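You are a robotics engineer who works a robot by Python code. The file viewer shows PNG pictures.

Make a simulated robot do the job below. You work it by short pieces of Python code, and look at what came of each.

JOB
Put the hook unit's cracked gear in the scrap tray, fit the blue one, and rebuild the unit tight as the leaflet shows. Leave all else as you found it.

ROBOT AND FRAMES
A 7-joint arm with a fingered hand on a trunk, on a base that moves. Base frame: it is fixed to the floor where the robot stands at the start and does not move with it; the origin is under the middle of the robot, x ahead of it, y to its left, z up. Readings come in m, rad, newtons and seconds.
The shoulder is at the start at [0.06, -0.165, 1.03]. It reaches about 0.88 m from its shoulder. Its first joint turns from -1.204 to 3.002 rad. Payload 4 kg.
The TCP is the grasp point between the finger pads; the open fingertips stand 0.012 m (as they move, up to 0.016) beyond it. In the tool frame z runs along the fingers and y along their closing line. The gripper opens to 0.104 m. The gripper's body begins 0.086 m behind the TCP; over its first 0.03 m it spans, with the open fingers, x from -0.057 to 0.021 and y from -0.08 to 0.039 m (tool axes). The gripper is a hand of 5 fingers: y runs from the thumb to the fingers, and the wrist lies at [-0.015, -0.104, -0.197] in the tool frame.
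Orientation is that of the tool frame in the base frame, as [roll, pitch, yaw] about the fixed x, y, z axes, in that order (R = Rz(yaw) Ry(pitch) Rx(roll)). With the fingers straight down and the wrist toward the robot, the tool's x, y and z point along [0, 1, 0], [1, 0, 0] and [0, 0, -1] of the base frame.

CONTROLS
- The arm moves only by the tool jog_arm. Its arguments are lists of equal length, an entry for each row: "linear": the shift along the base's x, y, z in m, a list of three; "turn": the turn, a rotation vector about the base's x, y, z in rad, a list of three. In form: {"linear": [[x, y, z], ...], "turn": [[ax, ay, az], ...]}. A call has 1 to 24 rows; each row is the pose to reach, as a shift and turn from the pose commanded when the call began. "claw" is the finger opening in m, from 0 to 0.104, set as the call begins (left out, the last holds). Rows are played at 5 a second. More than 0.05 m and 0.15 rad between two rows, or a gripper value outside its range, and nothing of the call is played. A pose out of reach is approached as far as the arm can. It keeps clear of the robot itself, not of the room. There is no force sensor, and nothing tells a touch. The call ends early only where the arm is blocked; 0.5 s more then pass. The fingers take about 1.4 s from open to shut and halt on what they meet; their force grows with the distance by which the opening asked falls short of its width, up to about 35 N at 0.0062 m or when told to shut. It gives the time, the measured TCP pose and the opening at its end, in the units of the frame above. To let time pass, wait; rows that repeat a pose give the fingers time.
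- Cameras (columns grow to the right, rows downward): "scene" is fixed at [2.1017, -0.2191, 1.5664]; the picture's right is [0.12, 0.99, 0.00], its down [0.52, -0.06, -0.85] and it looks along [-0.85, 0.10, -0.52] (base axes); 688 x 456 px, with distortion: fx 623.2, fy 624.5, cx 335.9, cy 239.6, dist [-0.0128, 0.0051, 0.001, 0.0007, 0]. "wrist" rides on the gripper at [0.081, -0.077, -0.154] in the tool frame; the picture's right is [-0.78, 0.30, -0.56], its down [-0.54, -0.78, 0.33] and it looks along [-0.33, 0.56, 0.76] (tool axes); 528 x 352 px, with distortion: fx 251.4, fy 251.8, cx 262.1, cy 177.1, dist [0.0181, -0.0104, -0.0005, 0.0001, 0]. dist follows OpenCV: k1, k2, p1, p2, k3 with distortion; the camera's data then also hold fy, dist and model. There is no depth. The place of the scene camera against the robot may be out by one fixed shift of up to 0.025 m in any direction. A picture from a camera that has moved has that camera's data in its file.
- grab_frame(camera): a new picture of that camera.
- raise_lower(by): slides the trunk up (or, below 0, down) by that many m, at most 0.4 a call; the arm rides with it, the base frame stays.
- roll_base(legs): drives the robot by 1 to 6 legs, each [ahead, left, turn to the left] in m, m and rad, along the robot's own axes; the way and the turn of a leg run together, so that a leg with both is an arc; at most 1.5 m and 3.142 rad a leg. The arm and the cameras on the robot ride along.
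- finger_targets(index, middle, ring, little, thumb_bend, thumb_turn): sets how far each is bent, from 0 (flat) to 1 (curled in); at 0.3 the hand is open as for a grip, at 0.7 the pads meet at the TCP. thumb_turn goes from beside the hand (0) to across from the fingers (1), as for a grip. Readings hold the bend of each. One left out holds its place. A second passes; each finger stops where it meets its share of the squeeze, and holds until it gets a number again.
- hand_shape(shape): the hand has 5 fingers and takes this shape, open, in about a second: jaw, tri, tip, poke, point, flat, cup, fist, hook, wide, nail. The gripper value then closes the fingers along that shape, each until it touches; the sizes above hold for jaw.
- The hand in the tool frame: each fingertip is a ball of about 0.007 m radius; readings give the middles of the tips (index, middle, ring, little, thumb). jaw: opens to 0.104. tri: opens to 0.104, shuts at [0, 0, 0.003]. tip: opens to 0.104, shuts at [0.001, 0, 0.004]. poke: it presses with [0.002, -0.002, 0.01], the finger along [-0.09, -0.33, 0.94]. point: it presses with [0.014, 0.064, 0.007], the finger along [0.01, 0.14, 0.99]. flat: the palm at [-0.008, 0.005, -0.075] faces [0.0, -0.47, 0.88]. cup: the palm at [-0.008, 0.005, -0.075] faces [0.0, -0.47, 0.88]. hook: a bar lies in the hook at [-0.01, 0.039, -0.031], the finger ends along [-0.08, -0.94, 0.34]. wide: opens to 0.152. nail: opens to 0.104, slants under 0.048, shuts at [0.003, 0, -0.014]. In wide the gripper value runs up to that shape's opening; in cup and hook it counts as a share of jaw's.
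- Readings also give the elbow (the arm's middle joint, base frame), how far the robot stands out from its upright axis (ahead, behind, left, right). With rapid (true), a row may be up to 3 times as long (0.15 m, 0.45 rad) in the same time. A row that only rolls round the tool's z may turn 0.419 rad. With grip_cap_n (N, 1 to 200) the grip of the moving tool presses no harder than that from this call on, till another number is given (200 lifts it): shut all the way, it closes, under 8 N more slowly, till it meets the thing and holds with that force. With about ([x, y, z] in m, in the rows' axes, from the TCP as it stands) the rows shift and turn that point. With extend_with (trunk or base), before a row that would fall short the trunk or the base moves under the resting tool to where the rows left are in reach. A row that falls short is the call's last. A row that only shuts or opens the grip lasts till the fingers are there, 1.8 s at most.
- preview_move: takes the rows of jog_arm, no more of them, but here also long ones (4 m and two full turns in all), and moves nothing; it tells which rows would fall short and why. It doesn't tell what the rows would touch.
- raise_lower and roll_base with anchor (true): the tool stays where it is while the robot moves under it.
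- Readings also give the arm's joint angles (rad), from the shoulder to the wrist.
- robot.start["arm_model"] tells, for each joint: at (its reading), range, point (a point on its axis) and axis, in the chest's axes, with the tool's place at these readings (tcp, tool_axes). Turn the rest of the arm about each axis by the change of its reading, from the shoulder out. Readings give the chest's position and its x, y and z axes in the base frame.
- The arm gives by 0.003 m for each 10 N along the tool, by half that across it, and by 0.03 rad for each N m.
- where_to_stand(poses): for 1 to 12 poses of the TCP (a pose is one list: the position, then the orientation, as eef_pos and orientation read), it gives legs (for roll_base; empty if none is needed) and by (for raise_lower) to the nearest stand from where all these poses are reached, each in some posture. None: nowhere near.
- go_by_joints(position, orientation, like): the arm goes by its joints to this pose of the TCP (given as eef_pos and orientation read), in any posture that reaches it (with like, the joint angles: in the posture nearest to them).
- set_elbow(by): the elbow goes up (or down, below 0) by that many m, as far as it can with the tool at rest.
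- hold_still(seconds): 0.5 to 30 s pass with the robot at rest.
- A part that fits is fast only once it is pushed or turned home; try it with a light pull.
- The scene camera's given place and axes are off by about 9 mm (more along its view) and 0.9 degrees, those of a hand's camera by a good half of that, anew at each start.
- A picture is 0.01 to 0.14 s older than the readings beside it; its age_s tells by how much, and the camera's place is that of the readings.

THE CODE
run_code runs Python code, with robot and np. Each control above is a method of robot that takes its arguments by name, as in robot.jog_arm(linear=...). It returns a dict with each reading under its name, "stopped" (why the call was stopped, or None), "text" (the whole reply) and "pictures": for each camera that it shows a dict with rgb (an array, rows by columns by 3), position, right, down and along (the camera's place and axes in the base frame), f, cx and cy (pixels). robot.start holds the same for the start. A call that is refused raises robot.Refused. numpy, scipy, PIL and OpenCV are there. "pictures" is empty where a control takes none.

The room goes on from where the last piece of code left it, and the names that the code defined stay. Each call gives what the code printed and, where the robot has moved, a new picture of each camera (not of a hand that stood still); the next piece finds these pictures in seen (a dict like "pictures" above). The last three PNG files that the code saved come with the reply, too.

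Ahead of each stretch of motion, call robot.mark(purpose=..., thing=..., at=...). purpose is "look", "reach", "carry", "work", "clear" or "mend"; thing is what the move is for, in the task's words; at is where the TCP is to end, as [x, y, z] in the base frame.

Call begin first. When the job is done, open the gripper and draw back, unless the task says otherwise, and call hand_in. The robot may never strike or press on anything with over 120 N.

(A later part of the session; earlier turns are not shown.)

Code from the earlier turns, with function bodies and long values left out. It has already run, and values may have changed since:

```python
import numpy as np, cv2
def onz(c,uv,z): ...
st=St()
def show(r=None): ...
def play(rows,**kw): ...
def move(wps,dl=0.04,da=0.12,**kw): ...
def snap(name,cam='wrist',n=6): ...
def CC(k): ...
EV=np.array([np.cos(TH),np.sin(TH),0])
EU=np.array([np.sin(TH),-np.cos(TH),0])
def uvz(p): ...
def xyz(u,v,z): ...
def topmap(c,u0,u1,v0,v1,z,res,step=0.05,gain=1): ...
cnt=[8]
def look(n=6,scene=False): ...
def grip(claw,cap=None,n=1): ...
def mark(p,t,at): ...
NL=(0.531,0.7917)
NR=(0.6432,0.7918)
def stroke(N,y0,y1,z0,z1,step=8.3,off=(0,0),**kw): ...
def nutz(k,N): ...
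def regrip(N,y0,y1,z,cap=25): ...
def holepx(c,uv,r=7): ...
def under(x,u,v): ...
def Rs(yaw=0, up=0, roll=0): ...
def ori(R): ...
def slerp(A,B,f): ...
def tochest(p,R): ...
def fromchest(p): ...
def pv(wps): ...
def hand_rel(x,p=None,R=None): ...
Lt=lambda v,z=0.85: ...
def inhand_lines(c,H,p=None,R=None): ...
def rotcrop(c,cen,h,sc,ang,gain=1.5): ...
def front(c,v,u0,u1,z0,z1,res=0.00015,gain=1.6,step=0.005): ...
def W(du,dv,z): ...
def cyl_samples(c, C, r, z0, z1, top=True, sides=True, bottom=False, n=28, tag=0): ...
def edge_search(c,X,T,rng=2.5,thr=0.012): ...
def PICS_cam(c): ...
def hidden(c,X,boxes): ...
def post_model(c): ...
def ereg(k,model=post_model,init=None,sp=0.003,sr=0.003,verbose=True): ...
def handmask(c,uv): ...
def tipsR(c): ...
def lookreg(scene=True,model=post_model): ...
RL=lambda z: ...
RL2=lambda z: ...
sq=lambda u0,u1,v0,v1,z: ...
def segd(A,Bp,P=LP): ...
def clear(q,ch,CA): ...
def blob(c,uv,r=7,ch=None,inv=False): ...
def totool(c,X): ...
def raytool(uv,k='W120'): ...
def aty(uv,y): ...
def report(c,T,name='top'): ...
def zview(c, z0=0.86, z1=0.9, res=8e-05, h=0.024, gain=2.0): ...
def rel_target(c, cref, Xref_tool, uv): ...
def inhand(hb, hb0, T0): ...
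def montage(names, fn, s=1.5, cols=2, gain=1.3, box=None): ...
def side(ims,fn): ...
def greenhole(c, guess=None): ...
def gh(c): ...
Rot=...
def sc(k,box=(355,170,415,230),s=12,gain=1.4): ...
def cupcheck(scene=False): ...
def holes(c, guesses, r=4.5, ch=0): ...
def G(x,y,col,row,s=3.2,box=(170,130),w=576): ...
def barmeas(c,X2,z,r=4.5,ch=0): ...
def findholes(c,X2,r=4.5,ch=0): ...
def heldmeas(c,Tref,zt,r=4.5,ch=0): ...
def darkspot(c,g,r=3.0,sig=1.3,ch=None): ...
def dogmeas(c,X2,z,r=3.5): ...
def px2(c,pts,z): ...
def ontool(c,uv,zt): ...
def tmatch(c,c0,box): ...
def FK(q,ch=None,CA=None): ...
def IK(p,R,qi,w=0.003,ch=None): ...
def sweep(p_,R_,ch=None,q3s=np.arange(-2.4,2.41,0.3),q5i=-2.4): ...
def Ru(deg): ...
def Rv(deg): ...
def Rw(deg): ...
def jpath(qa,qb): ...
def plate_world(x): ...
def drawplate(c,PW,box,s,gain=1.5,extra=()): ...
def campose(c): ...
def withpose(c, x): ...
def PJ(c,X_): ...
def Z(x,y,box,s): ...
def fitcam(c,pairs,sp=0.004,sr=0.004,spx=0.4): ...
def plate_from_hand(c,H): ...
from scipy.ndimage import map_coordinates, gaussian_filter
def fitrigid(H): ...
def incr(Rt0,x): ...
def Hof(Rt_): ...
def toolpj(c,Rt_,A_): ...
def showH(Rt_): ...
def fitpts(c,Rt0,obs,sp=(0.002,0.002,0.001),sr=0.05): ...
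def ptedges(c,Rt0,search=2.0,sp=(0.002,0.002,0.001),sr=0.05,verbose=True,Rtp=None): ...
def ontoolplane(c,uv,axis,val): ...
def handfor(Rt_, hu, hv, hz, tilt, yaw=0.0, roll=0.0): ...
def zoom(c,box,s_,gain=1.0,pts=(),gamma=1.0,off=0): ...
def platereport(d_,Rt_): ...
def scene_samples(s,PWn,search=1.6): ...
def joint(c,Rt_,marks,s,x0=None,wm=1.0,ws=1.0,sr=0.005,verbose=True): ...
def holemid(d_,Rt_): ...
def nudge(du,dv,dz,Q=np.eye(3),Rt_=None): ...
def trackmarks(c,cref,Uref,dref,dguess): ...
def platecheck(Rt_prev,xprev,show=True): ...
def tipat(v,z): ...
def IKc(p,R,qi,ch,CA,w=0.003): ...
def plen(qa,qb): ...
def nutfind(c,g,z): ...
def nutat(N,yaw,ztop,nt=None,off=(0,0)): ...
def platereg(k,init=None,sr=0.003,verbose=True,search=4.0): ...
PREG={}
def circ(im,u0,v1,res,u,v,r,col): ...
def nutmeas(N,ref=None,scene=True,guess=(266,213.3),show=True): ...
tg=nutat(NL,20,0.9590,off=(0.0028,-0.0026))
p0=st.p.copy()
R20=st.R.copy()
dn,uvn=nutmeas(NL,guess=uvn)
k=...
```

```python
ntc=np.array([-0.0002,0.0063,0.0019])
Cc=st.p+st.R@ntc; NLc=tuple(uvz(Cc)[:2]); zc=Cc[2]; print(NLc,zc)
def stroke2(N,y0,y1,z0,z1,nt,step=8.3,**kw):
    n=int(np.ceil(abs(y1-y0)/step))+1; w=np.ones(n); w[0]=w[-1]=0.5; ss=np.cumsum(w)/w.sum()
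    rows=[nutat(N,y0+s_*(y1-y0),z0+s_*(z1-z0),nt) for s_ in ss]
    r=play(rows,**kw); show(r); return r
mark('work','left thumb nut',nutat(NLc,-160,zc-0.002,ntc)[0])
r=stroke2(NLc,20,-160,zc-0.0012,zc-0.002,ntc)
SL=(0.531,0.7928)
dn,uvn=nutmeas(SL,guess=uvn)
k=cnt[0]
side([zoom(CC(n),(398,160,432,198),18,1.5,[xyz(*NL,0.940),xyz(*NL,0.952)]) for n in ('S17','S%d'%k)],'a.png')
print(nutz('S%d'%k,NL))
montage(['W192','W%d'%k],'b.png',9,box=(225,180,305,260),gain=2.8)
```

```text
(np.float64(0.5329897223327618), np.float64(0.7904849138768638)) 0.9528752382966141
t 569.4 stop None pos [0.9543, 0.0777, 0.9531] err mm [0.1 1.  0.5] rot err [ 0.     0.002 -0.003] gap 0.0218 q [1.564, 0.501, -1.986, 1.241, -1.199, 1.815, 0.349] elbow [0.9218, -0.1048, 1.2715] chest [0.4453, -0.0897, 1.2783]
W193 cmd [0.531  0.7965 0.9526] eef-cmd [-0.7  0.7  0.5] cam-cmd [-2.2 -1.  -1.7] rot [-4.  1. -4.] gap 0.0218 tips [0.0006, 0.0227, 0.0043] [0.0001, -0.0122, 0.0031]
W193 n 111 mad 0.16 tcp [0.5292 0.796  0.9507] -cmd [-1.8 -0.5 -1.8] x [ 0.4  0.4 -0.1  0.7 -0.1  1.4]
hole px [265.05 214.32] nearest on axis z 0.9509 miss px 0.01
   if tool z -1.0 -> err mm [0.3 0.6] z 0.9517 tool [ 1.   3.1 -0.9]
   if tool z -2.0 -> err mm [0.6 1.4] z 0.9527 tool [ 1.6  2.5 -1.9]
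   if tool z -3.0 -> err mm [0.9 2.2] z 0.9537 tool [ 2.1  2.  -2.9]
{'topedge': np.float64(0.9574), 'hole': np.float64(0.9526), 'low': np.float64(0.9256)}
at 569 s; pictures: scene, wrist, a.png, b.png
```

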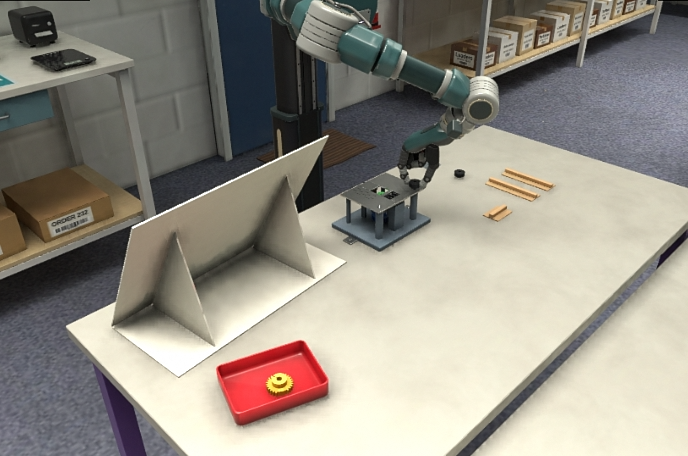

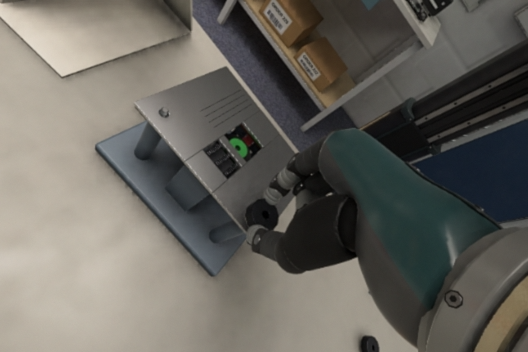

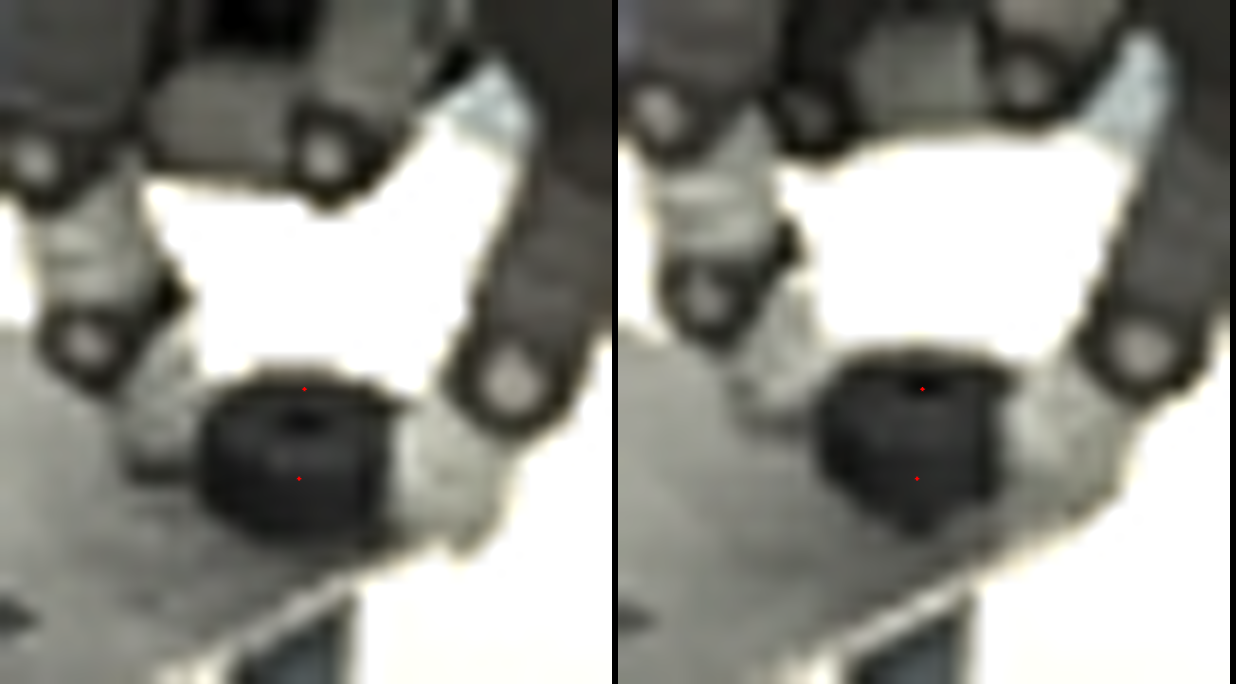

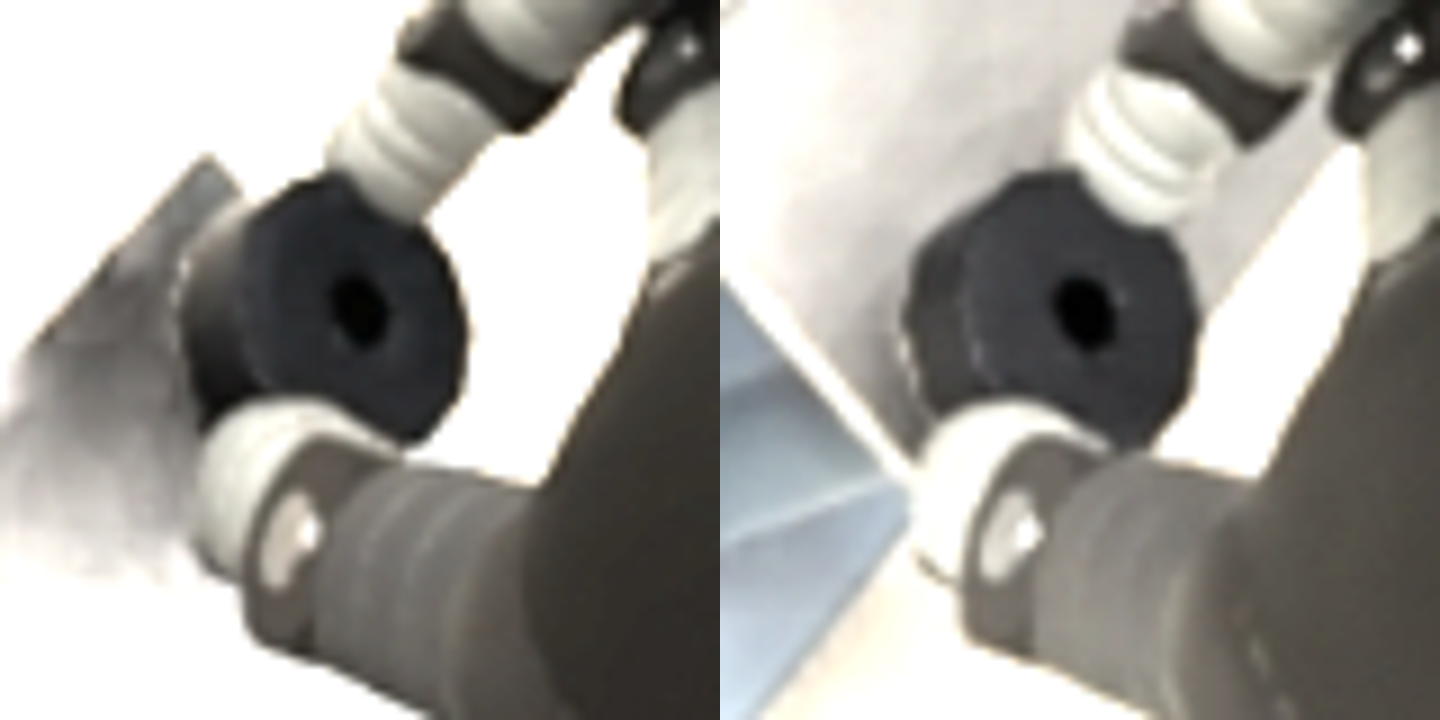

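```python
def nutz2(S_,guess=(264,218.5),verbose=False):
    c=look(n=6,scene=False); k='W%d'%cnt[0]; d_=platereg(k,verbose=False,search=4.0)
    uv=holepx(d_,guess); uv=holepx(d_,uv)
    zs=np.arange(0.94,0.975,0.0001); dd=np.linalg.norm(PJ(d_,[xyz(*S_,z) for z in zs])-uv,axis=1); za=zs[dd.argmin()]
    lag=np.degrees(Rot.from_matrix(d_['Rr']@d_['cmd'][1].T).as_rotvec()[2])
    print('   nut z',round(za,4),'miss',round(dd.min(),2),'tool',np.round(d_['Rr'].T@(xyz(*S_,za)-d_['tcpr'])*1000,1),'tcp z-cmd',round((d_['tcpr']-d_['cmd'][0])[2]*1000,1),'yaw lag deg',round(lag,2))
    return za,dd.min(),lag
def screw(N,S_,ya,yb,z,cap=25,dz=0.0005,yprev=None):
    regrip(N,yb if yprev is None else yprev,ya,z,cap)
    r=stroke(N,ya,yb,z-0.0003,z-0.0003-dz)
    return nutz2(S_)
zp=0.9488; HL=[]
for i in range(2):
    HL.append(screw(NLc,SL,20,-160,zp)); zp-=0.0005
    if HL[-1][1]>1.5 or HL[-1][0]>0.9525: break
k=cnt[0]; snap('S%d'%k,'scene',12); print(nutz('S%d'%k,NL))
montage(['W%d'%(k-1),'W%d'%k],'b.png',9,box=(225,180,305,260),gain=2.8)
```

```text
gap 0.0408 bend [0.54, 0.93, 0.96, 0.97, 0.54, 1.0] None
t 574.2 stop None pos [0.9514, 0.0718, 0.9503] err mm [ 0.2  1.2 -1.5] rot err [ 0.002 -0.006  0.001] gap 0.0408 q [1.653, 1.131, -2.129, 2.066, -2.447, 0.656, -2.086] elbow [0.9003, -0.3191, 1.2858] chest [0.4451, -0.0903, 1.2817]
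gap 0.0173 bend [0.62, 1.0, 1.0, 1.0, 0.62, 1.0] None
t 581.7 stop None pos [0.9507, 0.0729, 0.9489] err mm [ 0.5  0.7 -2.1] rot err [ 0.     0.007 -0.001] gap 0.0162 q [1.564, 0.515, -1.993, 1.269, -1.199, 1.805, 0.356] elbow [0.9222, -0.1125, 1.2708] chest [0.4451, -0.0882, 1.2791]
W194 cmd [0.5321 0.7906 0.951 ] eef-cmd [-0.3  0.8 -2.1] cam-cmd [-2.3  0.3 -2.4] rot [-6.  4. -1.] gap 0.0162 tips [-0.0002, 0.0162, 0.0035] [-0.0014, -0.0171, 0.0031]
   nut z 0.9505 miss 0.07 tool [ 1.3 -2.1 -2.2] tcp z-cmd -2.6 yaw lag deg 0.0
gap 0.0388 bend [0.53, 0.94, 0.97, 0.98, 0.55, 1.0] None
t 586.5 stop None pos [0.951, 0.0688, 0.9504] err mm [-0.2 -1.8 -0.9] rot err [ 0.001 -0.006  0.007] gap 0.0387 q [1.682, 1.134, -2.159, 2.073, -2.438, 0.649, -2.086] elbow [0.9003, -0.3184, 1.286] chest [0.4446, -0.0904, 1.2799]
gap 0.0184 bend [0.61, 0.96, 0.98, 0.99, 0.63, 1.0] None
t 593.2 stop None pos [0.951, 0.0732, 0.9502] err mm [ 0.8  1.  -0.3] rot err [-0.004  0.001 -0.004] gap 0.0183 q [1.574, 0.515, -2.004, 1.279, -1.192, 1.799, 0.367] elbow [0.9243, -0.112, 1.2709] chest [0.4464, -0.0888, 1.2787]
W195 cmd [0.5321 0.7906 0.9505] eef-cmd [-0.3  1.2 -0.3] cam-cmd [-3.5 -0.7 -1. ] rot [-4. -1. -3.] gap 0.0183 tips [0.0006, 0.0157, 0.0038] [-0.0006, -0.0173, 0.0031]
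   nut z 0.9501 miss 0.04 tool [ 1.2 -2.  -1.6] tcp z-cmd -1.9 yaw lag deg -0.16
{'topedge': np.float64(0.9568), 'hole': np.float64(0.952), 'low': np.float64(0.9256)}
at 593 s; pictures: scene, wrist, b.png
```

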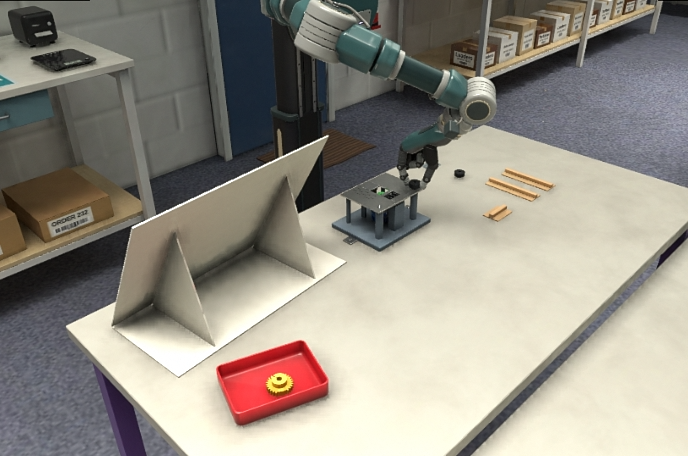

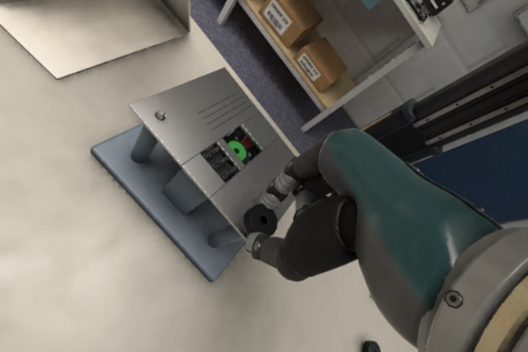

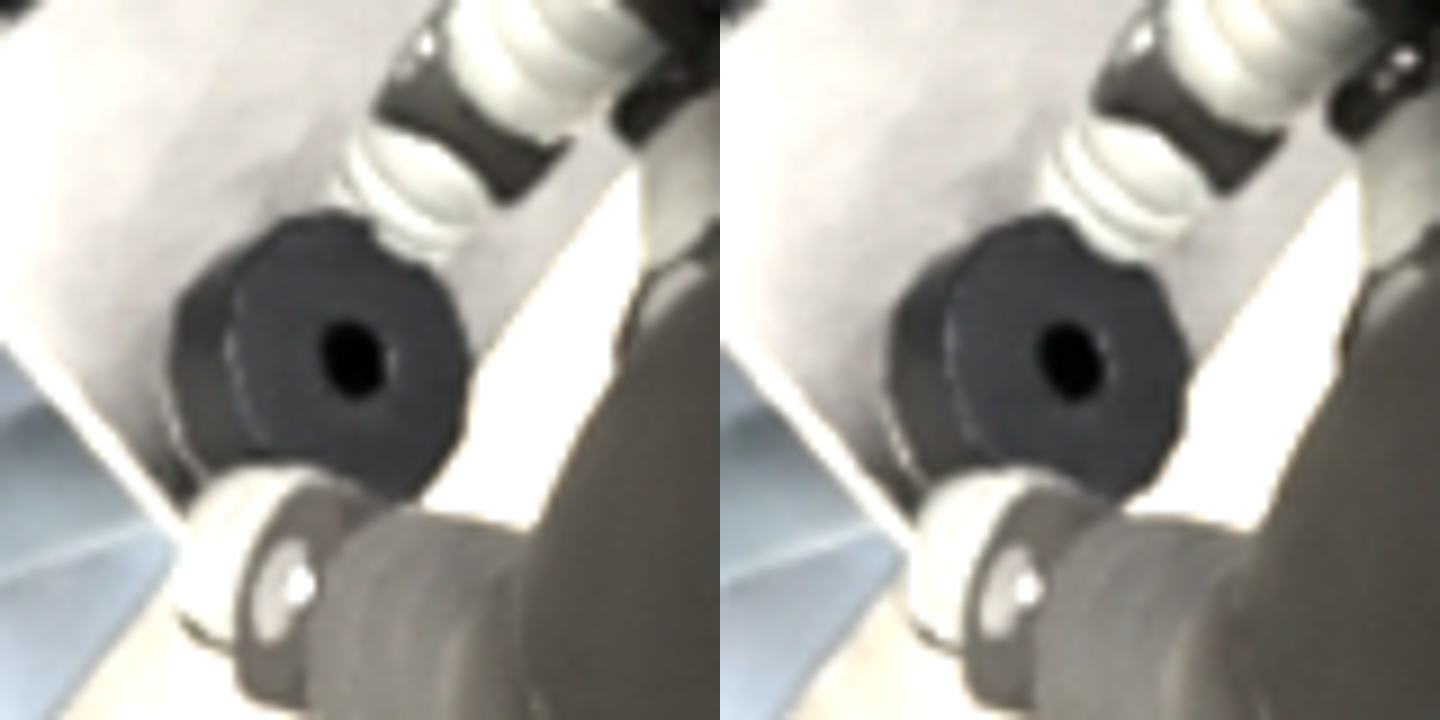

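```python
zp=0.9482
for i in range(4):
    HL.append(screw(NLc,SL,20,-160,zp)); zp=max(zp-0.0004,0.9470)
    if HL[-1][1]>1.5 or HL[-1][2]>0.7 or HL[-1][0]>HL[-2][0]+0.0002: break
k=cnt[0]; snap('S%d'%k,'scene',12); print(nutz('S%d'%k,NL), nutz('S17',NL))
montage(['W%d'%(k-1),'W%d'%k],'b.png',9,box=(225,180,305,260),gain=2.8)
```

```text
gap 0.0397 bend [0.54, 0.93, 0.97, 0.98, 0.54, 1.0] None
t 598.0 stop None pos [0.9502, 0.0719, 0.9506] err mm [-1.   1.3 -0.6] rot err [-0.001 -0.005  0.007] gap 0.0397 q [1.67, 1.126, -2.149, 2.07, -2.442, 0.654, -2.082] elbow [0.9024, -0.3165, 1.2889] chest [0.4447, -0.0907, 1.2826]
gap 0.02 bend [0.62, 0.96, 0.99, 1.0, 0.62, 1.0] None
t 604.7 stop None pos [0.9497, 0.0728, 0.9502] err mm [-0.5  0.6 -0.2] rot err [-0.001  0.005 -0.002] gap 0.019 q [1.564, 0.52, -1.988, 1.279, -1.201, 1.803, 0.365] elbow [0.9219, -0.1136, 1.269] chest [0.4468, -0.0877, 1.2777]
W196 cmd [0.5321 0.7906 0.9504] eef-cmd [-0.8 -0.  -0.2] cam-cmd [-2.4 -0.6 -1.9] rot [-5.  3. -3.] gap 0.019 tips [0.0012, 0.0164, 0.0037] [0.0011, -0.0183, 0.0018]
   nut z 0.9494 miss 0.12 tool [ 1.6 -2.3 -1.2] tcp z-cmd -2.1 yaw lag deg -0.03
gap 0.0397 bend [0.55, 0.93, 0.96, 0.97, 0.54, 1.0] None
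t 609.5 stop None pos [0.9518, 0.0704, 0.95] err mm [ 0.6 -0.2 -0.8] rot err [ 0.002 -0.004 -0.001] gap 0.04 q [1.674, 1.127, -2.157, 2.07, -2.452, 0.649, -2.072] elbow [0.8986, -0.3175, 1.2884] chest [0.4452, -0.0902, 1.2837]
gap 0.0196 bend [0.62, 0.97, 0.98, 1.0, 0.63, 1.0] None
t 616.2 stop None pos [0.95, 0.0737, 0.9492] err mm [-0.2  1.5 -0.8] rot err [-0.003  0.003 -0.002] gap 0.0188 q [1.569, 0.515, -1.997, 1.279, -1.197, 1.799, 0.365] elbow [0.9235, -0.1112, 1.2667] chest [0.4459, -0.0884, 1.2794]
W197 cmd [0.5321 0.7906 0.95  ] eef-cmd [-1.3  0.8 -0.8] cam-cmd [-1.7  0.5 -0.8] rot [-2.  2. -1.] gap 0.0188 tips [0.0004, 0.0164, 0.004] [0.0, -0.0164, 0.0028]
   nut z 0.949 miss 0.06 tool [ 1.8 -2.1 -1. ] tcp z-cmd -1.9 yaw lag deg -0.1
gap 0.0404 bend [0.54, 0.93, 0.95, 0.96, 0.55, 1.0] None
t 621.2 stop None pos [0.9515, 0.0706, 0.9494] err mm [ 0.3 -0.  -1. ] rot err [-0.001 -0.001  0.004] gap 0.0401 q [1.67, 1.129, -2.152, 2.063, -2.429, 0.642, -2.094] elbow [0.9019, -0.3184, 1.2835] chest [0.4447, -0.091, 1.2815]
gap 0.0177 bend [0.62, 0.96, 0.99, 1.0, 0.63, 1.0] None
t 627.8 stop None pos [0.9506, 0.0722, 0.9493] err mm [ 0.4  0.  -0.3] rot err [-0.     0.003  0.004] gap 0.0173 q [1.571, 0.517, -1.997, 1.279, -1.199, 1.801, 0.363] elbow [0.9246, -0.1141, 1.2681] chest [0.4466, -0.0886, 1.2766]
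W198 cmd [0.5321 0.7906 0.9496] eef-cmd [ 0.2  0.3 -0.3] cam-cmd [-1.8 -1.5 -1.4] rot [-5. -0.  3.] gap 0.0173 tips [0.0003, 0.0163, 0.0034] [-0.0023, -0.0168, 0.0031]
   nut z 0.9483 miss 0.24 tool [ 0.7 -2.3 -1.1] tcp z-cmd -2.3 yaw lag deg 0.36
gap 0.0392 bend [0.54, 0.93, 0.96, 0.96, 0.54, 1.0] None
t 632.5 stop None pos [0.9511, 0.0717, 0.9509] err mm [-0.1  1.1  0.9] rot err [-0.003  0.001  0.006] gap 0.0392 q [1.655, 1.131, -2.129, 2.065, -2.424, 0.654, -2.105] elbow [0.8995, -0.32, 1.2817] chest [0.4446, -0.0908, 1.2827]
gap 0.0215 bend [0.61, 0.96, 0.98, 1.0, 0.62, 1.0] None
t 639.3 stop None pos [0.9496, 0.0729, 0.9489] err mm [-0.6  0.7 -0.3] rot err [ 0.002  0.005 -0.001] gap 0.0203 q [1.552, 0.518, -1.979, 1.271, -1.211, 1.803, 0.361] elbow [0.9216, -0.1126, 1.2701] chest [0.4445, -0.0873, 1.2814]
W199 cmd [0.5321 0.7906 0.9492] eef-cmd [-1.  -0.1 -0.3] cam-cmd [-3.7 -1.1 -0.6] rot [-4.  6. -2.] gap 0.0203 tips [0.0008, 0.0178, 0.0042] [0.0005, -0.0167, 0.0018]
   nut z 0.9479 miss 0.03 tool [ 2.4 -1.7 -0.7] tcp z-cmd -2.0 yaw lag deg -0.06
{'topedge': np.float64(0.955), 'hole': np.float64(0.9496), 'low': np.float64(0.9256)} {'topedge': np.float64(0.9546), 'hole': np.float64(0.9476), 'low': np.float64(0.9254)}
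at 639 s; pictures: scene, wrist, b.png
```

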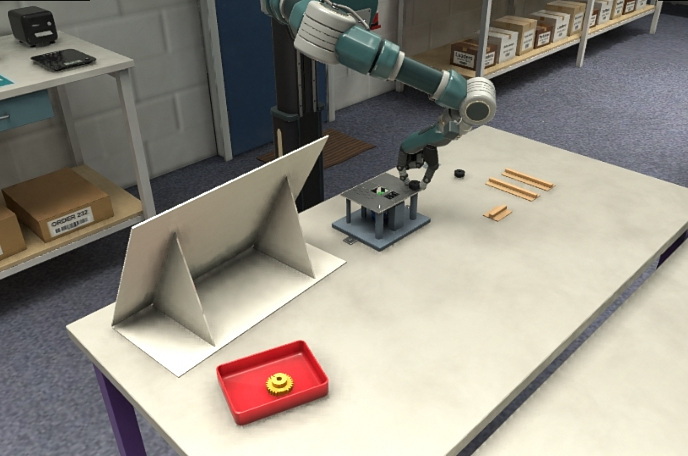

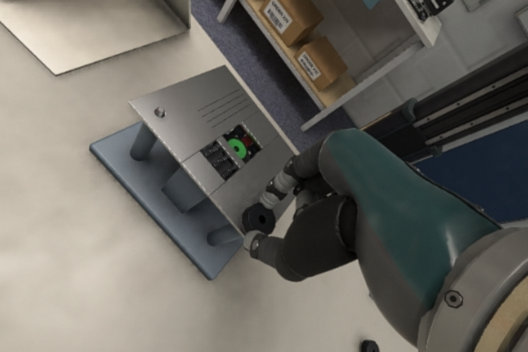

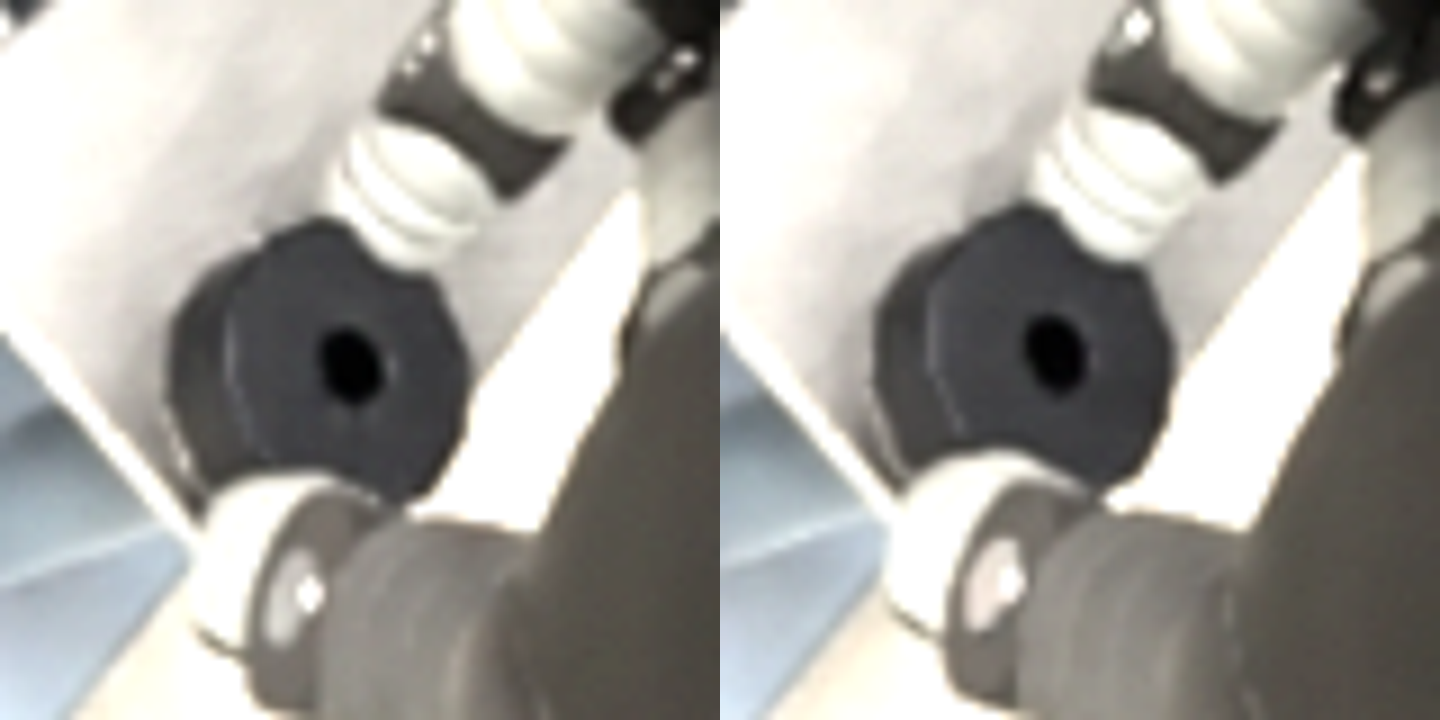

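```python
def nutmap(k,S_,z,h_=0.017,res=0.00009,gain=3.0):
    return np.array(topmap(PREG[k],S_[0]-h_,S_[0]+h_,S_[1]-h_,S_[1]+h_,z,res,0.01,gain))
def borephase(k,S_,z):
    d_=PREG[k]; I=gaussian_filter(d_['rgb'].astype(float).mean(2),0.3)
    uv=holepx(d_,PJ(d_,xyz(*S_,z))[0]); uv=holepx(d_,uv); C0=onz(d_,uv,z)
    th=np.linspace(0,2*np.pi,72,endpoint=False); out=0
    for r_ in (0.0024,0.0028,0.0032):
        U_=PJ(d_,[C0+r_*(np.cos(t_)*EU+np.sin(t_)*EV) for t_ in th]); v_=map_coordinates(I,[U_[:,1],U_[:,0]],order=3)
        out=out+(-(v_-v_.mean())*np.exp(4j*th)).mean()
    return round(np.degrees(np.angle(out))/4%90,0), round(abs(out),2)
for k in ['W16','W17','W193','W194','W195','W196','W197','W198','W199']:
    print(k,borephase(k,SL,0.9478))
zp=0.9468
regrip(NLc,-160,20,zp,25)
ks=[]
za,ms,lag=nutz2(SL); ks.append('W%d'%cnt[0]); print(borephase(ks[-1],SL,0.9478))
for y0,y1 in ((20,-40),(-40,-100),(-100,-160)):
    stroke(NLc,y0,y1,zp-0.0002,zp-0.0002)
    za,ms,lag=nutz2(SL); ks.append('W%d'%cnt[0]); print(borephase(ks[-1],SL,0.9478))
    if lag>0.9: break
side([nutmap(k,SL,0.9478) for k in ks],'a.png')
```

```text
W16 (np.float64(13.0), np.float64(2.04))
W17 (np.float64(9.0), np.float64(0.75))
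W193 (np.float64(21.0), np.float64(0.81))
W194 (np.float64(6.0), np.float64(1.23))
W195 (np.float64(24.0), np.float64(1.13))
W196 (np.float64(12.0), np.float64(1.18))
W197 (np.float64(20.0), np.float64(0.87))
W198 (np.float64(16.0), np.float64(0.84))
W199 (np.float64(16.0), np.float64(0.82))
gap 0.0423 bend [0.54, 0.93, 0.97, 0.98, 0.53, 1.0] None
t 644.2 stop None pos [0.9514, 0.0702, 0.9508] err mm [ 0.2 -0.4  1. ] rot err [-0.001 -0.003  0.003] gap 0.0423 q [1.667, 1.127, -2.147, 2.065, -2.435, 0.651, -2.086] elbow [0.903, -0.316, 1.288] chest [0.4452, -0.0903, 1.2826]
gap 0.0186 bend [0.62, 0.97, 0.99, 1.0, 0.63, 1.0] None
W200 cmd [0.5339 0.7904 0.9498] eef-cmd [-0.2  1.2 -0.3] cam-cmd [-1.9  1.4 -2.4] rot [-1. -2. -0.] gap 0.0186 tips [0.0005, 0.0171, 0.004] [-0.0012, -0.0157, 0.0033]
   nut z 0.9482 miss 0.46 tool [ 0.4 -0.3  1.2] tcp z-cmd -0.4 yaw lag deg -0.0
(np.float64(26.0), np.float64(0.15))
t 648.5 stop None pos [0.9498, 0.0714, 0.9487] err mm [-0.5  0.8 -0.9] rot err [ 0.003 -0.003 -0.002] gap 0.0186 q [1.489, 0.855, -1.923, 2.082, -2.454, 1.559, -1.051] elbow [0.9246, -0.2271, 1.2535] chest [0.4464, -0.0895, 1.2788]
W201 cmd [0.5333 0.7897 0.9496] eef-cmd [-0.9  0.1 -0.9] cam-cmd [-0.4 -0.8 -1.7] rot [ 2. -2. -3.] gap 0.0186 tips [0.0005, 0.0171, 0.004] [0.0011, -0.0157, 0.0034]
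   nut z 0.9476 miss 0.23 tool [ 1.8 -0.4  0.9] tcp z-cmd -1.0 yaw lag deg -0.05
(np.float64(43.0), np.float64(0.31))
t 650.6 stop None pos [0.9501, 0.0729, 0.9489] err mm [ 0.3  1.5 -0.7] rot err [0.002 0.001 0.002] gap 0.0186 q [1.539, 0.571, -1.944, 1.682, -1.822, 1.843, -0.257] elbow [0.9276, -0.1325, 1.264] chest [0.4456, -0.0874, 1.2832]
W202 cmd [0.5325 0.7898 0.9496] eef-cmd [-1.   1.2 -0.7] cam-cmd [-1.7 -2.  -0.4] rot [-2.  2. -0.] gap 0.0186 tips [0.0005, 0.0171, 0.004] [0.0011, -0.0157, 0.0034]
   nut z 0.9485 miss 0.33 tool [ 3.3 -1.8 -1.7] tcp z-cmd -2.7 yaw lag deg 0.16
(np.float64(59.0), np.float64(1.19))
t 652.6 stop None pos [0.9519, 0.0733, 0.9497] err mm [1.7 1.1 0.1] rot err [-0.     0.005 -0.001] gap 0.0185 q [1.552, 0.517, -1.972, 1.272, -1.215, 1.808, 0.365] elbow [0.9234, -0.1125, 1.266] chest [0.4469, -0.0885, 1.281]
W203 cmd [0.5321 0.7906 0.9496] eef-cmd [0.1 2.  0.1] cam-cmd [-2.6  1.  -2.4] rot [-2.  2. -0.] gap 0.0185 tips [0.0005, 0.0171, 0.004] [0.0005, -0.0171, 0.0031]
   nut z 0.9474 miss 0.09 tool [ 1.7 -1.7  0.1] tcp z-cmd -2.1 yaw lag deg 0.06
(np.float64(11.0), np.float64(1.69))
at 653 s; pictures: scene, wrist, a.png
```

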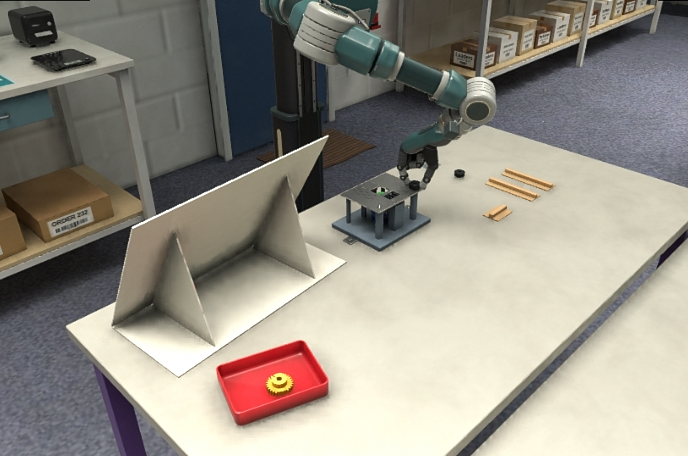

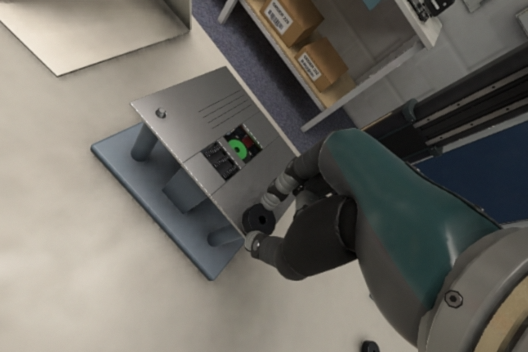

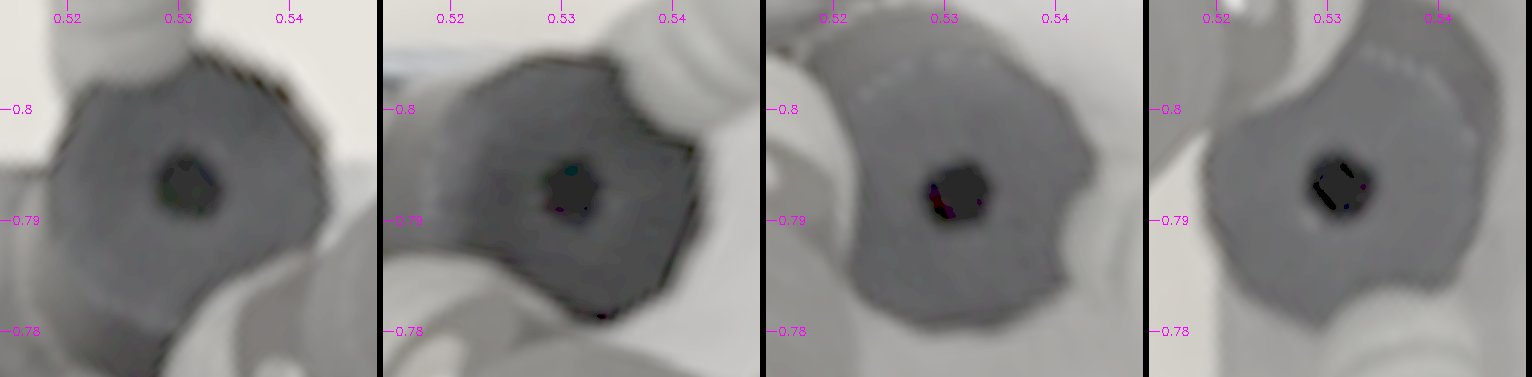

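```python
def polyphase(k,S_,z,plot=False):
    d_=PREG[k]; I=np.log(gaussian_filter(d_['rgb'].astype(float).mean(2),0.5)+25)
    uv=holepx(d_,PJ(d_,xyz(*S_,z))[0]); uv=holepx(d_,uv); C0=onz(d_,uv,z)
    R=d_['Rr']; yaw=np.degrees(np.arctan2(-(R[:,1]@EU),R[:,1]@EV))
    TH=[];RR=[];Wt=[]
    # arc on the side away from the camera (tool -x), between the two fingers
    for a_ in np.arange(128,222,1.5):
        dirv=R@np.array([np.cos(np.radians(a_)),np.sin(np.radians(a_)),0]); dirv[2]=0; dirv/=np.linalg.norm(dirv)
        rs=np.arange(0.0105,0.0150,0.00005); 
        U1=PJ(d_,C0+np.outer(rs+0.0004,dirv)); U0=PJ(d_,C0+np.outer(rs-0.0004,dirv))
        g_=map_coordinates(I,[U1[:,1],U1[:,0]],order=3)-map_coordinates(I,[U0[:,1],U0[:,0]],order=3); j=np.argmax(g_)
        if 0<j<len(rs)-1 and g_[j]>0.08: TH.append(np.degrees(np.arctan2(dirv@EV,dirv@EU))); RR.append(rs[j]*1000)
    TH=np.array(TH); RR=np.array(RR); best=[]
    for ph in np.arange(0,30,1.0):
        m_=12.5/np.cos(np.radians((TH-ph+15)%30-15)); A_=np.c_[np.ones(len(TH)),np.cos(np.radians(TH)),np.sin(np.radians(TH))]
        w=np.ones(len(TH))
        for it in range(3):
            co=np.linalg.lstsq(A_*w[:,None],(RR-m_)*w,rcond=None)[0]; e_=RR-m_-A_@co; w=1/np.sqrt(1+(e_/0.15)**2)
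        best.append(np.mean(np.log1p((e_/0.15)**2)))
    best=np.array(best); ph=int(np.argmin(best))
    print('   %s yaw %.1f flat phase world %d, in hand %.0f, contrast %.2f n %d'%(k,yaw,ph,(ph-yaw)%30,best.max()-best.min(),len(TH)))
    return ph,yaw
for k in ['W16','W17','W193','W194','W195','W196','W197','W198','W199','W200','W201','W202','W203']: polyphase(k,SL,0.9478)
```

```text
W16 yaw -160.7 flat phase world 15, in hand 26, contrast 0.87 n 63
   W17 yaw -160.9 flat phase world 15, in hand 26, contrast 0.60 n 63
   W193 yaw -160.1 flat phase world 29, in hand 9, contrast 0.82 n 63
   W194 yaw -160.0 flat phase world 2, in hand 12, contrast 0.68 n 63
   W195 yaw -160.2 flat phase world 6, in hand 16, contrast 0.77 n 63
   W196 yaw -160.0 flat phase world 7, in hand 17, contrast 0.60 n 63
   W197 yaw -160.1 flat phase world 6, in hand 16, contrast 0.59 n 63
   W198 yaw -159.6 flat phase world 6, in hand 16, contrast 0.66 n 63
   W199 yaw -160.0 flat phase world 8, in hand 18, contrast 0.59 n 63
   W200 yaw 20.0 flat phase world 4, in hand 14, contrast 0.81 n 63
   W201 yaw -40.1 flat phase world 29, in hand 9, contrast 0.72 n 63
   W202 yaw -99.8 flat phase world 3, in hand 13, contrast 0.74 n 63
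   W203 yaw -159.9 flat phase world 4, in hand 14, contrast 0.48 n 63
at 653 s; pictures: none, as the robot has not moved
```

```python
regrip(NLc,-160,20,zp,25)
ks=[]
za,ms,lag=nutz2(SL); ks.append('W%d'%cnt[0]); ph0,y_=polyphase(ks[-1],SL,0.9478); ih0=(ph0-y_)%30
ycur=20
for y1 in (-25,-70,-115,-160):
    stroke(NLc,ycur,y1,zp-0.0002,zp-0.0002); ycur=y1
    za,ms,lag=nutz2(SL); ks.append('W%d'%cnt[0]); ph,y_=polyphase(ks[-1],SL,0.9478)
    dph=((ph-y_)-ih0+15)%30-15; print('   slip',round(dph))
    if lag>0.7 or abs(dph)>7: break
montage(ks[:1]+ks[-1:],'b.png',9,box=(225,180,305,260),gain=2.8)
```

```text
gap 0.0403 bend [0.54, 0.93, 0.95, 0.97, 0.54, 1.0] None
t 657.9 stop None pos [0.9509, 0.0706, 0.9492] err mm [-0.3 -0.  -0.6] rot err [0.003 0.    0.002] gap 0.0404 q [1.682, 1.129, -2.161, 2.07, -2.435, 0.646, -2.08] elbow [0.9026, -0.3185, 1.2889] chest [0.4435, -0.0919, 1.2789]
gap 0.0193 bend [0.62, 0.96, 0.98, 1.0, 0.62, 1.0] None
W204 cmd [0.5339 0.7904 0.9498] eef-cmd [-1.1  0.6 -0.8] cam-cmd [-1.6  1.3 -2.2] rot [1. 1. 1.] gap 0.0193 tips [0.0002, 0.0169, 0.0042] [0.0, -0.0173, 0.0017]
   nut z 0.9478 miss 0.52 tool [ 0.1 -0.6  1.2] tcp z-cmd -0.7 yaw lag deg -0.05
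   W204 yaw 19.9 flat phase world 29, in hand 9, contrast 0.45 n 63
t 661.4 stop None pos [0.9507, 0.0714, 0.9491] err mm [ 0.2  0.9 -0.5] rot err [0.001 0.001 0.006] gap 0.0189 q [1.51, 0.946, -1.962, 2.126, -2.545, 1.358, -1.274] elbow [0.9199, -0.258, 1.2579] chest [0.4454, -0.0903, 1.2806]
W205 cmd [0.5335 0.7898 0.9496] eef-cmd [-0.6  0.7 -0.5] cam-cmd [-0.1  1.8 -1.9] rot [-0.  1.  6.] gap 0.0189 tips [0.0002, 0.0169, 0.0042] [0.0012, -0.017, 0.0023]
   nut z 0.9474 miss 0.1 tool [ 0.9 -0.5  1.4] tcp z-cmd -0.7 yaw lag deg 0.43
   W205 yaw -24.6 flat phase world 19, in hand 14, contrast 0.74 n 63
   slip 5
t 663.0 stop None pos [0.9509, 0.0729, 0.9496] err mm [1. 2. 0.] rot err [-0.001 -0.003  0.009] gap 0.0185 q [1.407, 0.71, -1.791, 1.909, -2.236, 1.845, -0.688] elbow [0.9242, -0.1808, 1.2321] chest [0.446, -0.0876, 1.2793]
W206 cmd [0.5329 0.7896 0.9496] eef-cmd [-0.9  2.   0. ] cam-cmd [-1.3  0.7 -2.2] rot [ 1. -2.  6.] gap 0.0185 tips [0.0018, 0.0167, 0.0038] [-0.0028, -0.0163, 0.0024]
   nut z 0.9487 miss 0.31 tool [ 0.9 -1.2 -0.2] tcp z-cmd -1.0 yaw lag deg 0.48
   W206 yaw -69.5 flat phase world 17, in hand 27, contrast 0.70 n 63
   slip -13
at 663 s; pictures: scene, wrist, b.png
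```

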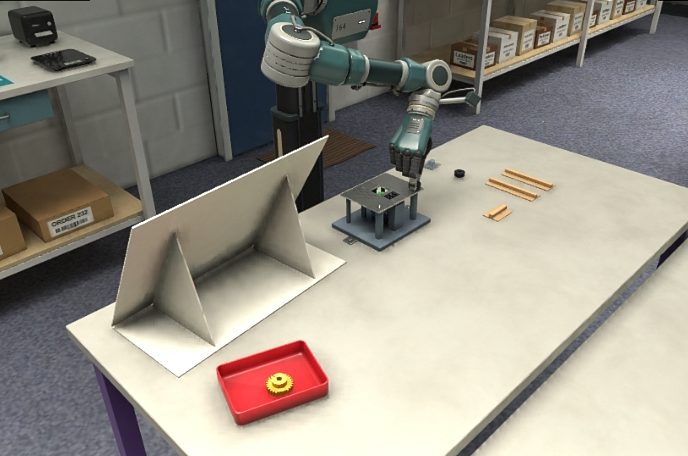

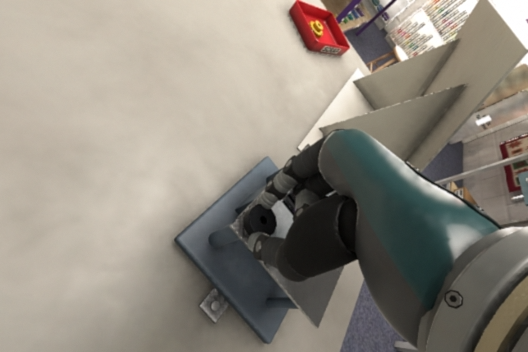

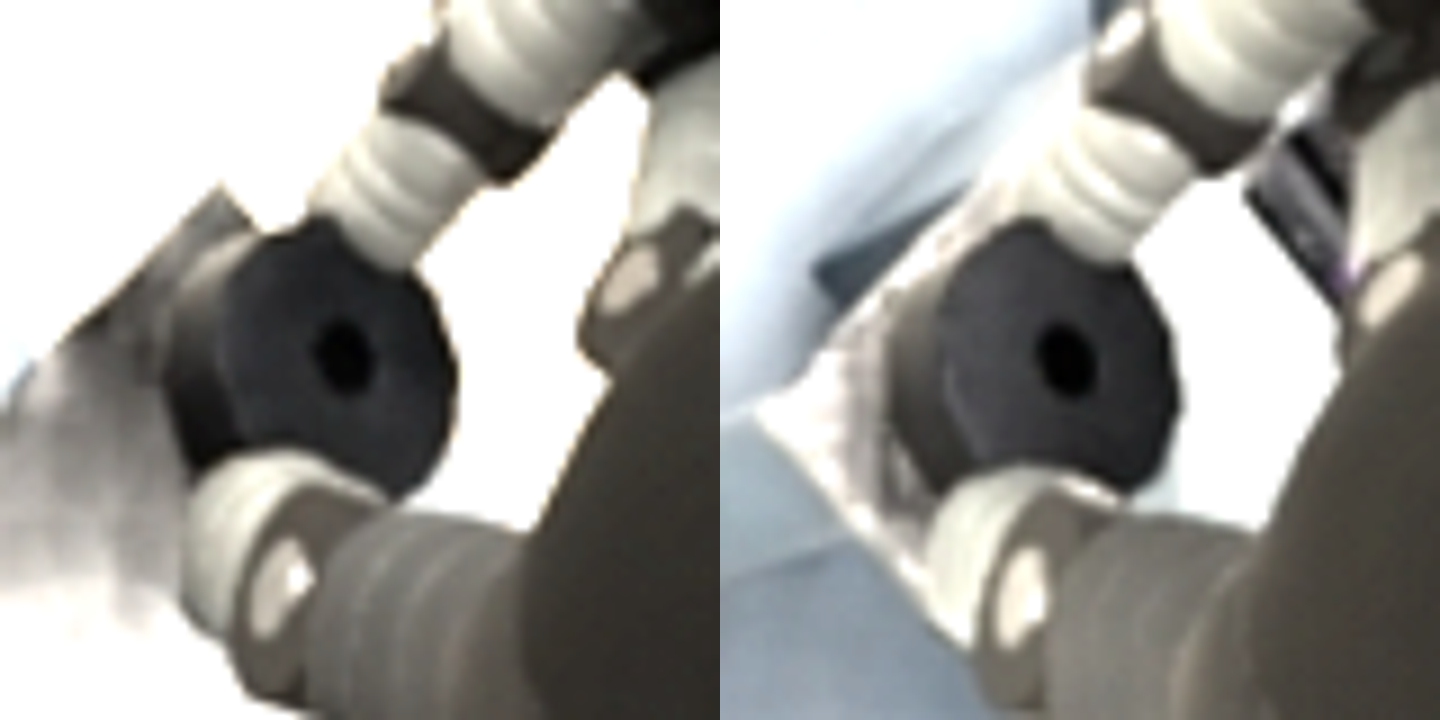

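```python
grip(0,200)
for y1 in (-90,-110):
    stroke(NLc,ycur,y1,zp-0.0002,zp-0.0002,step=7); ycur=y1
    za,ms,lag=nutz2(SL); ks.append('W%d'%cnt[0]); ph,y_=polyphase(ks[-1],SL,0.9478)
montage(ks[-3:],'b.png',7,cols=3,box=(225,180,305,260),gain=2.8)
```

```text
gap 0.0178 bend [0.62, 1.0, 1.0, 1.0, 0.62, 1.0] None
t 664.8 stop None pos [0.9509, 0.0733, 0.9495] err mm [ 1.1  2.1 -0.1] rot err [ 0.003 -0.004  0.008] gap 0.0178 q [1.497, 0.613, -1.895, 1.763, -1.97, 1.855, -0.384] elbow [0.929, -0.1447, 1.257] chest [0.4466, -0.089, 1.2831]
W207 cmd [0.5326 0.7897 0.9496] eef-cmd [-1.   2.1 -0.1] cam-cmd [-1.   0.4 -0.9] rot [ 3. -1.  8.] gap 0.0178 tips [0.0011, 0.0176, 0.0037] [-0.0022, -0.0162, 0.0026]
   nut z 0.9485 miss 0.5 tool [ 1.8 -1.7 -1.6] tcp z-cmd -2.6 yaw lag deg 0.5
   W207 yaw -89.5 flat phase world 26, in hand 26, contrast 0.81 n 63
t 666.0 stop None pos [0.9425, 0.0712, 0.9485] err mm [-7.3 -0.3 -1.1] rot err [-0.004  0.006  0.01 ] gap 0.0183 q [1.595, 0.525, -2.026, 1.611, -1.66, 1.803, -0.143] elbow [0.9212, -0.1191, 1.2793] chest [0.4416, -0.0893, 1.2816]
W208 cmd [0.5323 0.7899 0.9496] eef-cmd [-4.3 -6.  -1.1] cam-cmd [-4.2 -7.  -1.5] rot [-7.  0. 10.] gap 0.0183 tips [0.0003, 0.0168, 0.0027] [0.0025, -0.0139, 0.0024]
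   nut z 0.9543 miss 6.28 tool [10.3 -1.6 -9.1] tcp z-cmd -4.2 yaw lag deg 0.62
   W208 yaw -109.4 flat phase world 25, in hand 14, contrast 0.63 n 61
at 666 s; pictures: scene, wrist, b.png
```

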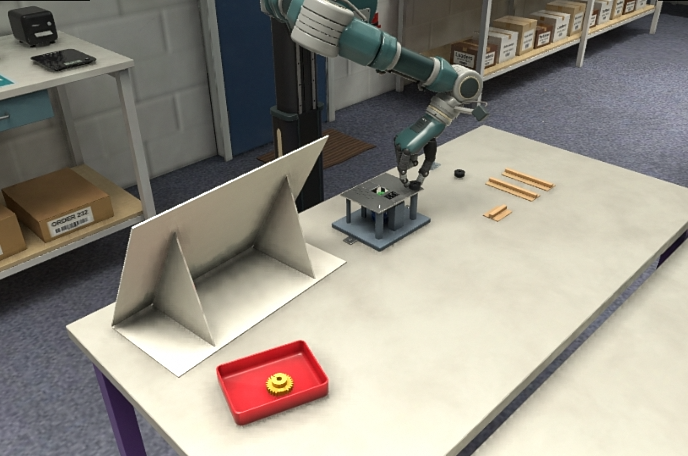

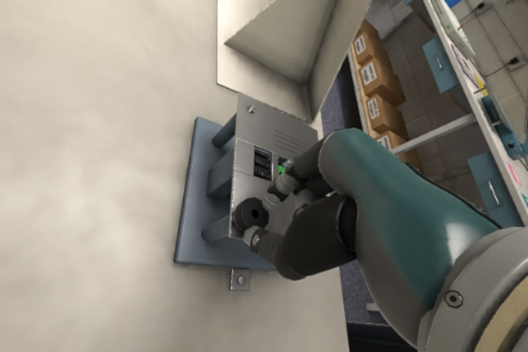

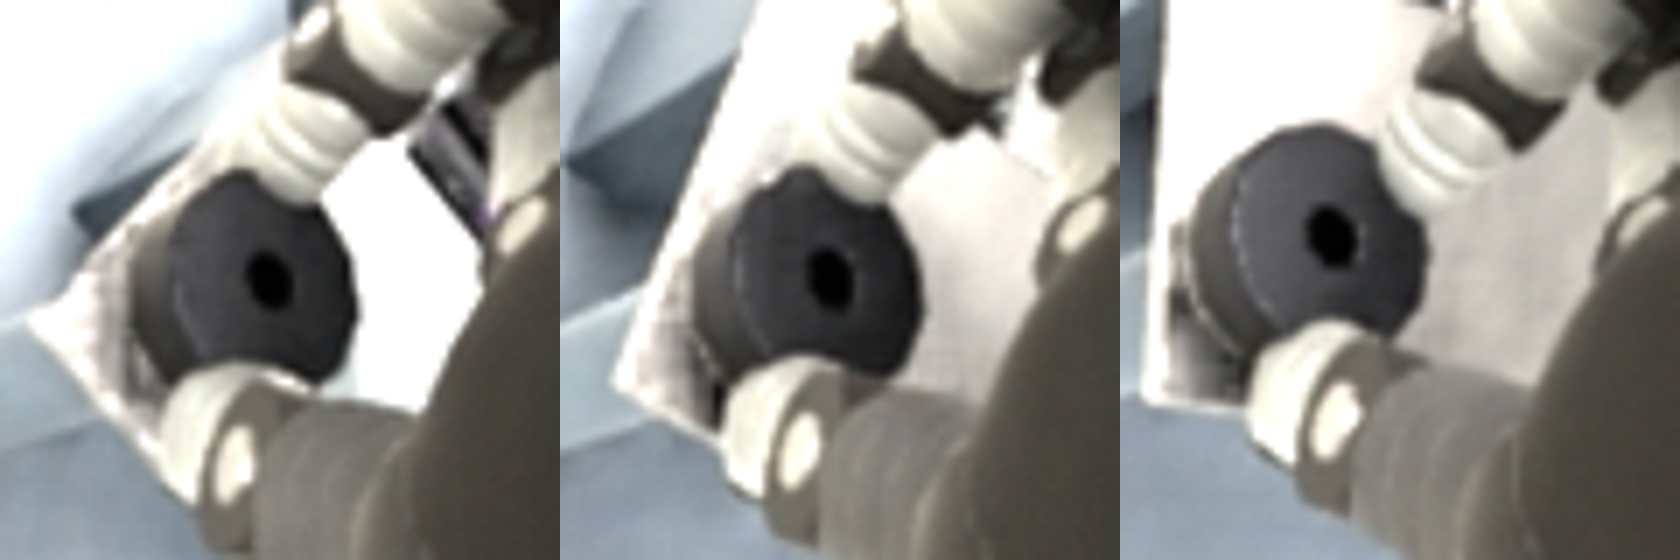

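```python
grip(0.040,200)
grip(0,200)
za,ms,lag=nutz2(SL); ks=['W%d'%cnt[0]]; ph,y_=polyphase(ks[-1],SL,0.9478)
stroke(NLc,ycur,ycur-22,zp-0.0002,zp-0.0002,step=7); ycur-=22
za,ms,lag=nutz2(SL,guess=(262,217)); ks.append('W%d'%cnt[0]); ph,y_=polyphase(ks[-1],SL,0.9478)
montage(ks,'b.png',8,cols=2,box=(225,180,305,260),gain=2.8)
```

```text
gap 0.0407 bend [0.54, 0.94, 0.96, 0.97, 0.54, 1.0] None
gap 0.0186 bend [0.64, 0.97, 0.98, 0.99, 0.63, 1.0] None
W209 cmd [0.5323 0.7899 0.9496] eef-cmd [-0.  -2.5 -2.4] cam-cmd [-1.9 -3.6 -1.6] rot [-5.  1. -0.] gap 0.0186 tips [0.0005, 0.0155, 0.0027] [-0.0045, -0.0143, 0.0008]
   nut z 0.9483 miss 0.27 tool [ 6.9 -4.5 -5.6] tcp z-cmd -6.7 yaw lag deg -0.02
   W209 yaw -110.0 flat phase world 19, in hand 9, contrast 0.59 n 58
t 670.5 stop None pos [0.948, 0.07, 0.9469] err mm [-1.9 -1.9 -2.7] rot err [-0.007  0.012  0.012] gap 0.0175 q [1.597, 0.49, -2.044, 1.435, -1.428, 1.803, 0.058] elbow [0.9198, -0.1046, 1.2782] chest [0.4429, -0.0904, 1.2818]
W210 cmd [0.5322 0.7902 0.9496] eef-cmd [ 0.3 -2.7 -2.7] cam-cmd [-2.  -3.6 -3.7] rot [-14.   2.  11.] gap 0.0175 tips [0.0012, 0.0148, 0.0031] [-0.0084, -0.0123, 0.0004]
   nut z 0.9473 miss 0.13 tool [ 4.6 -3.7 -1.8] tcp z-cmd -3.9 yaw lag deg 0.77
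   W210 yaw -131.2 flat phase world 18, in hand 29, contrast 0.41 n 49
at 671 s; pictures: scene, wrist, b.png
```

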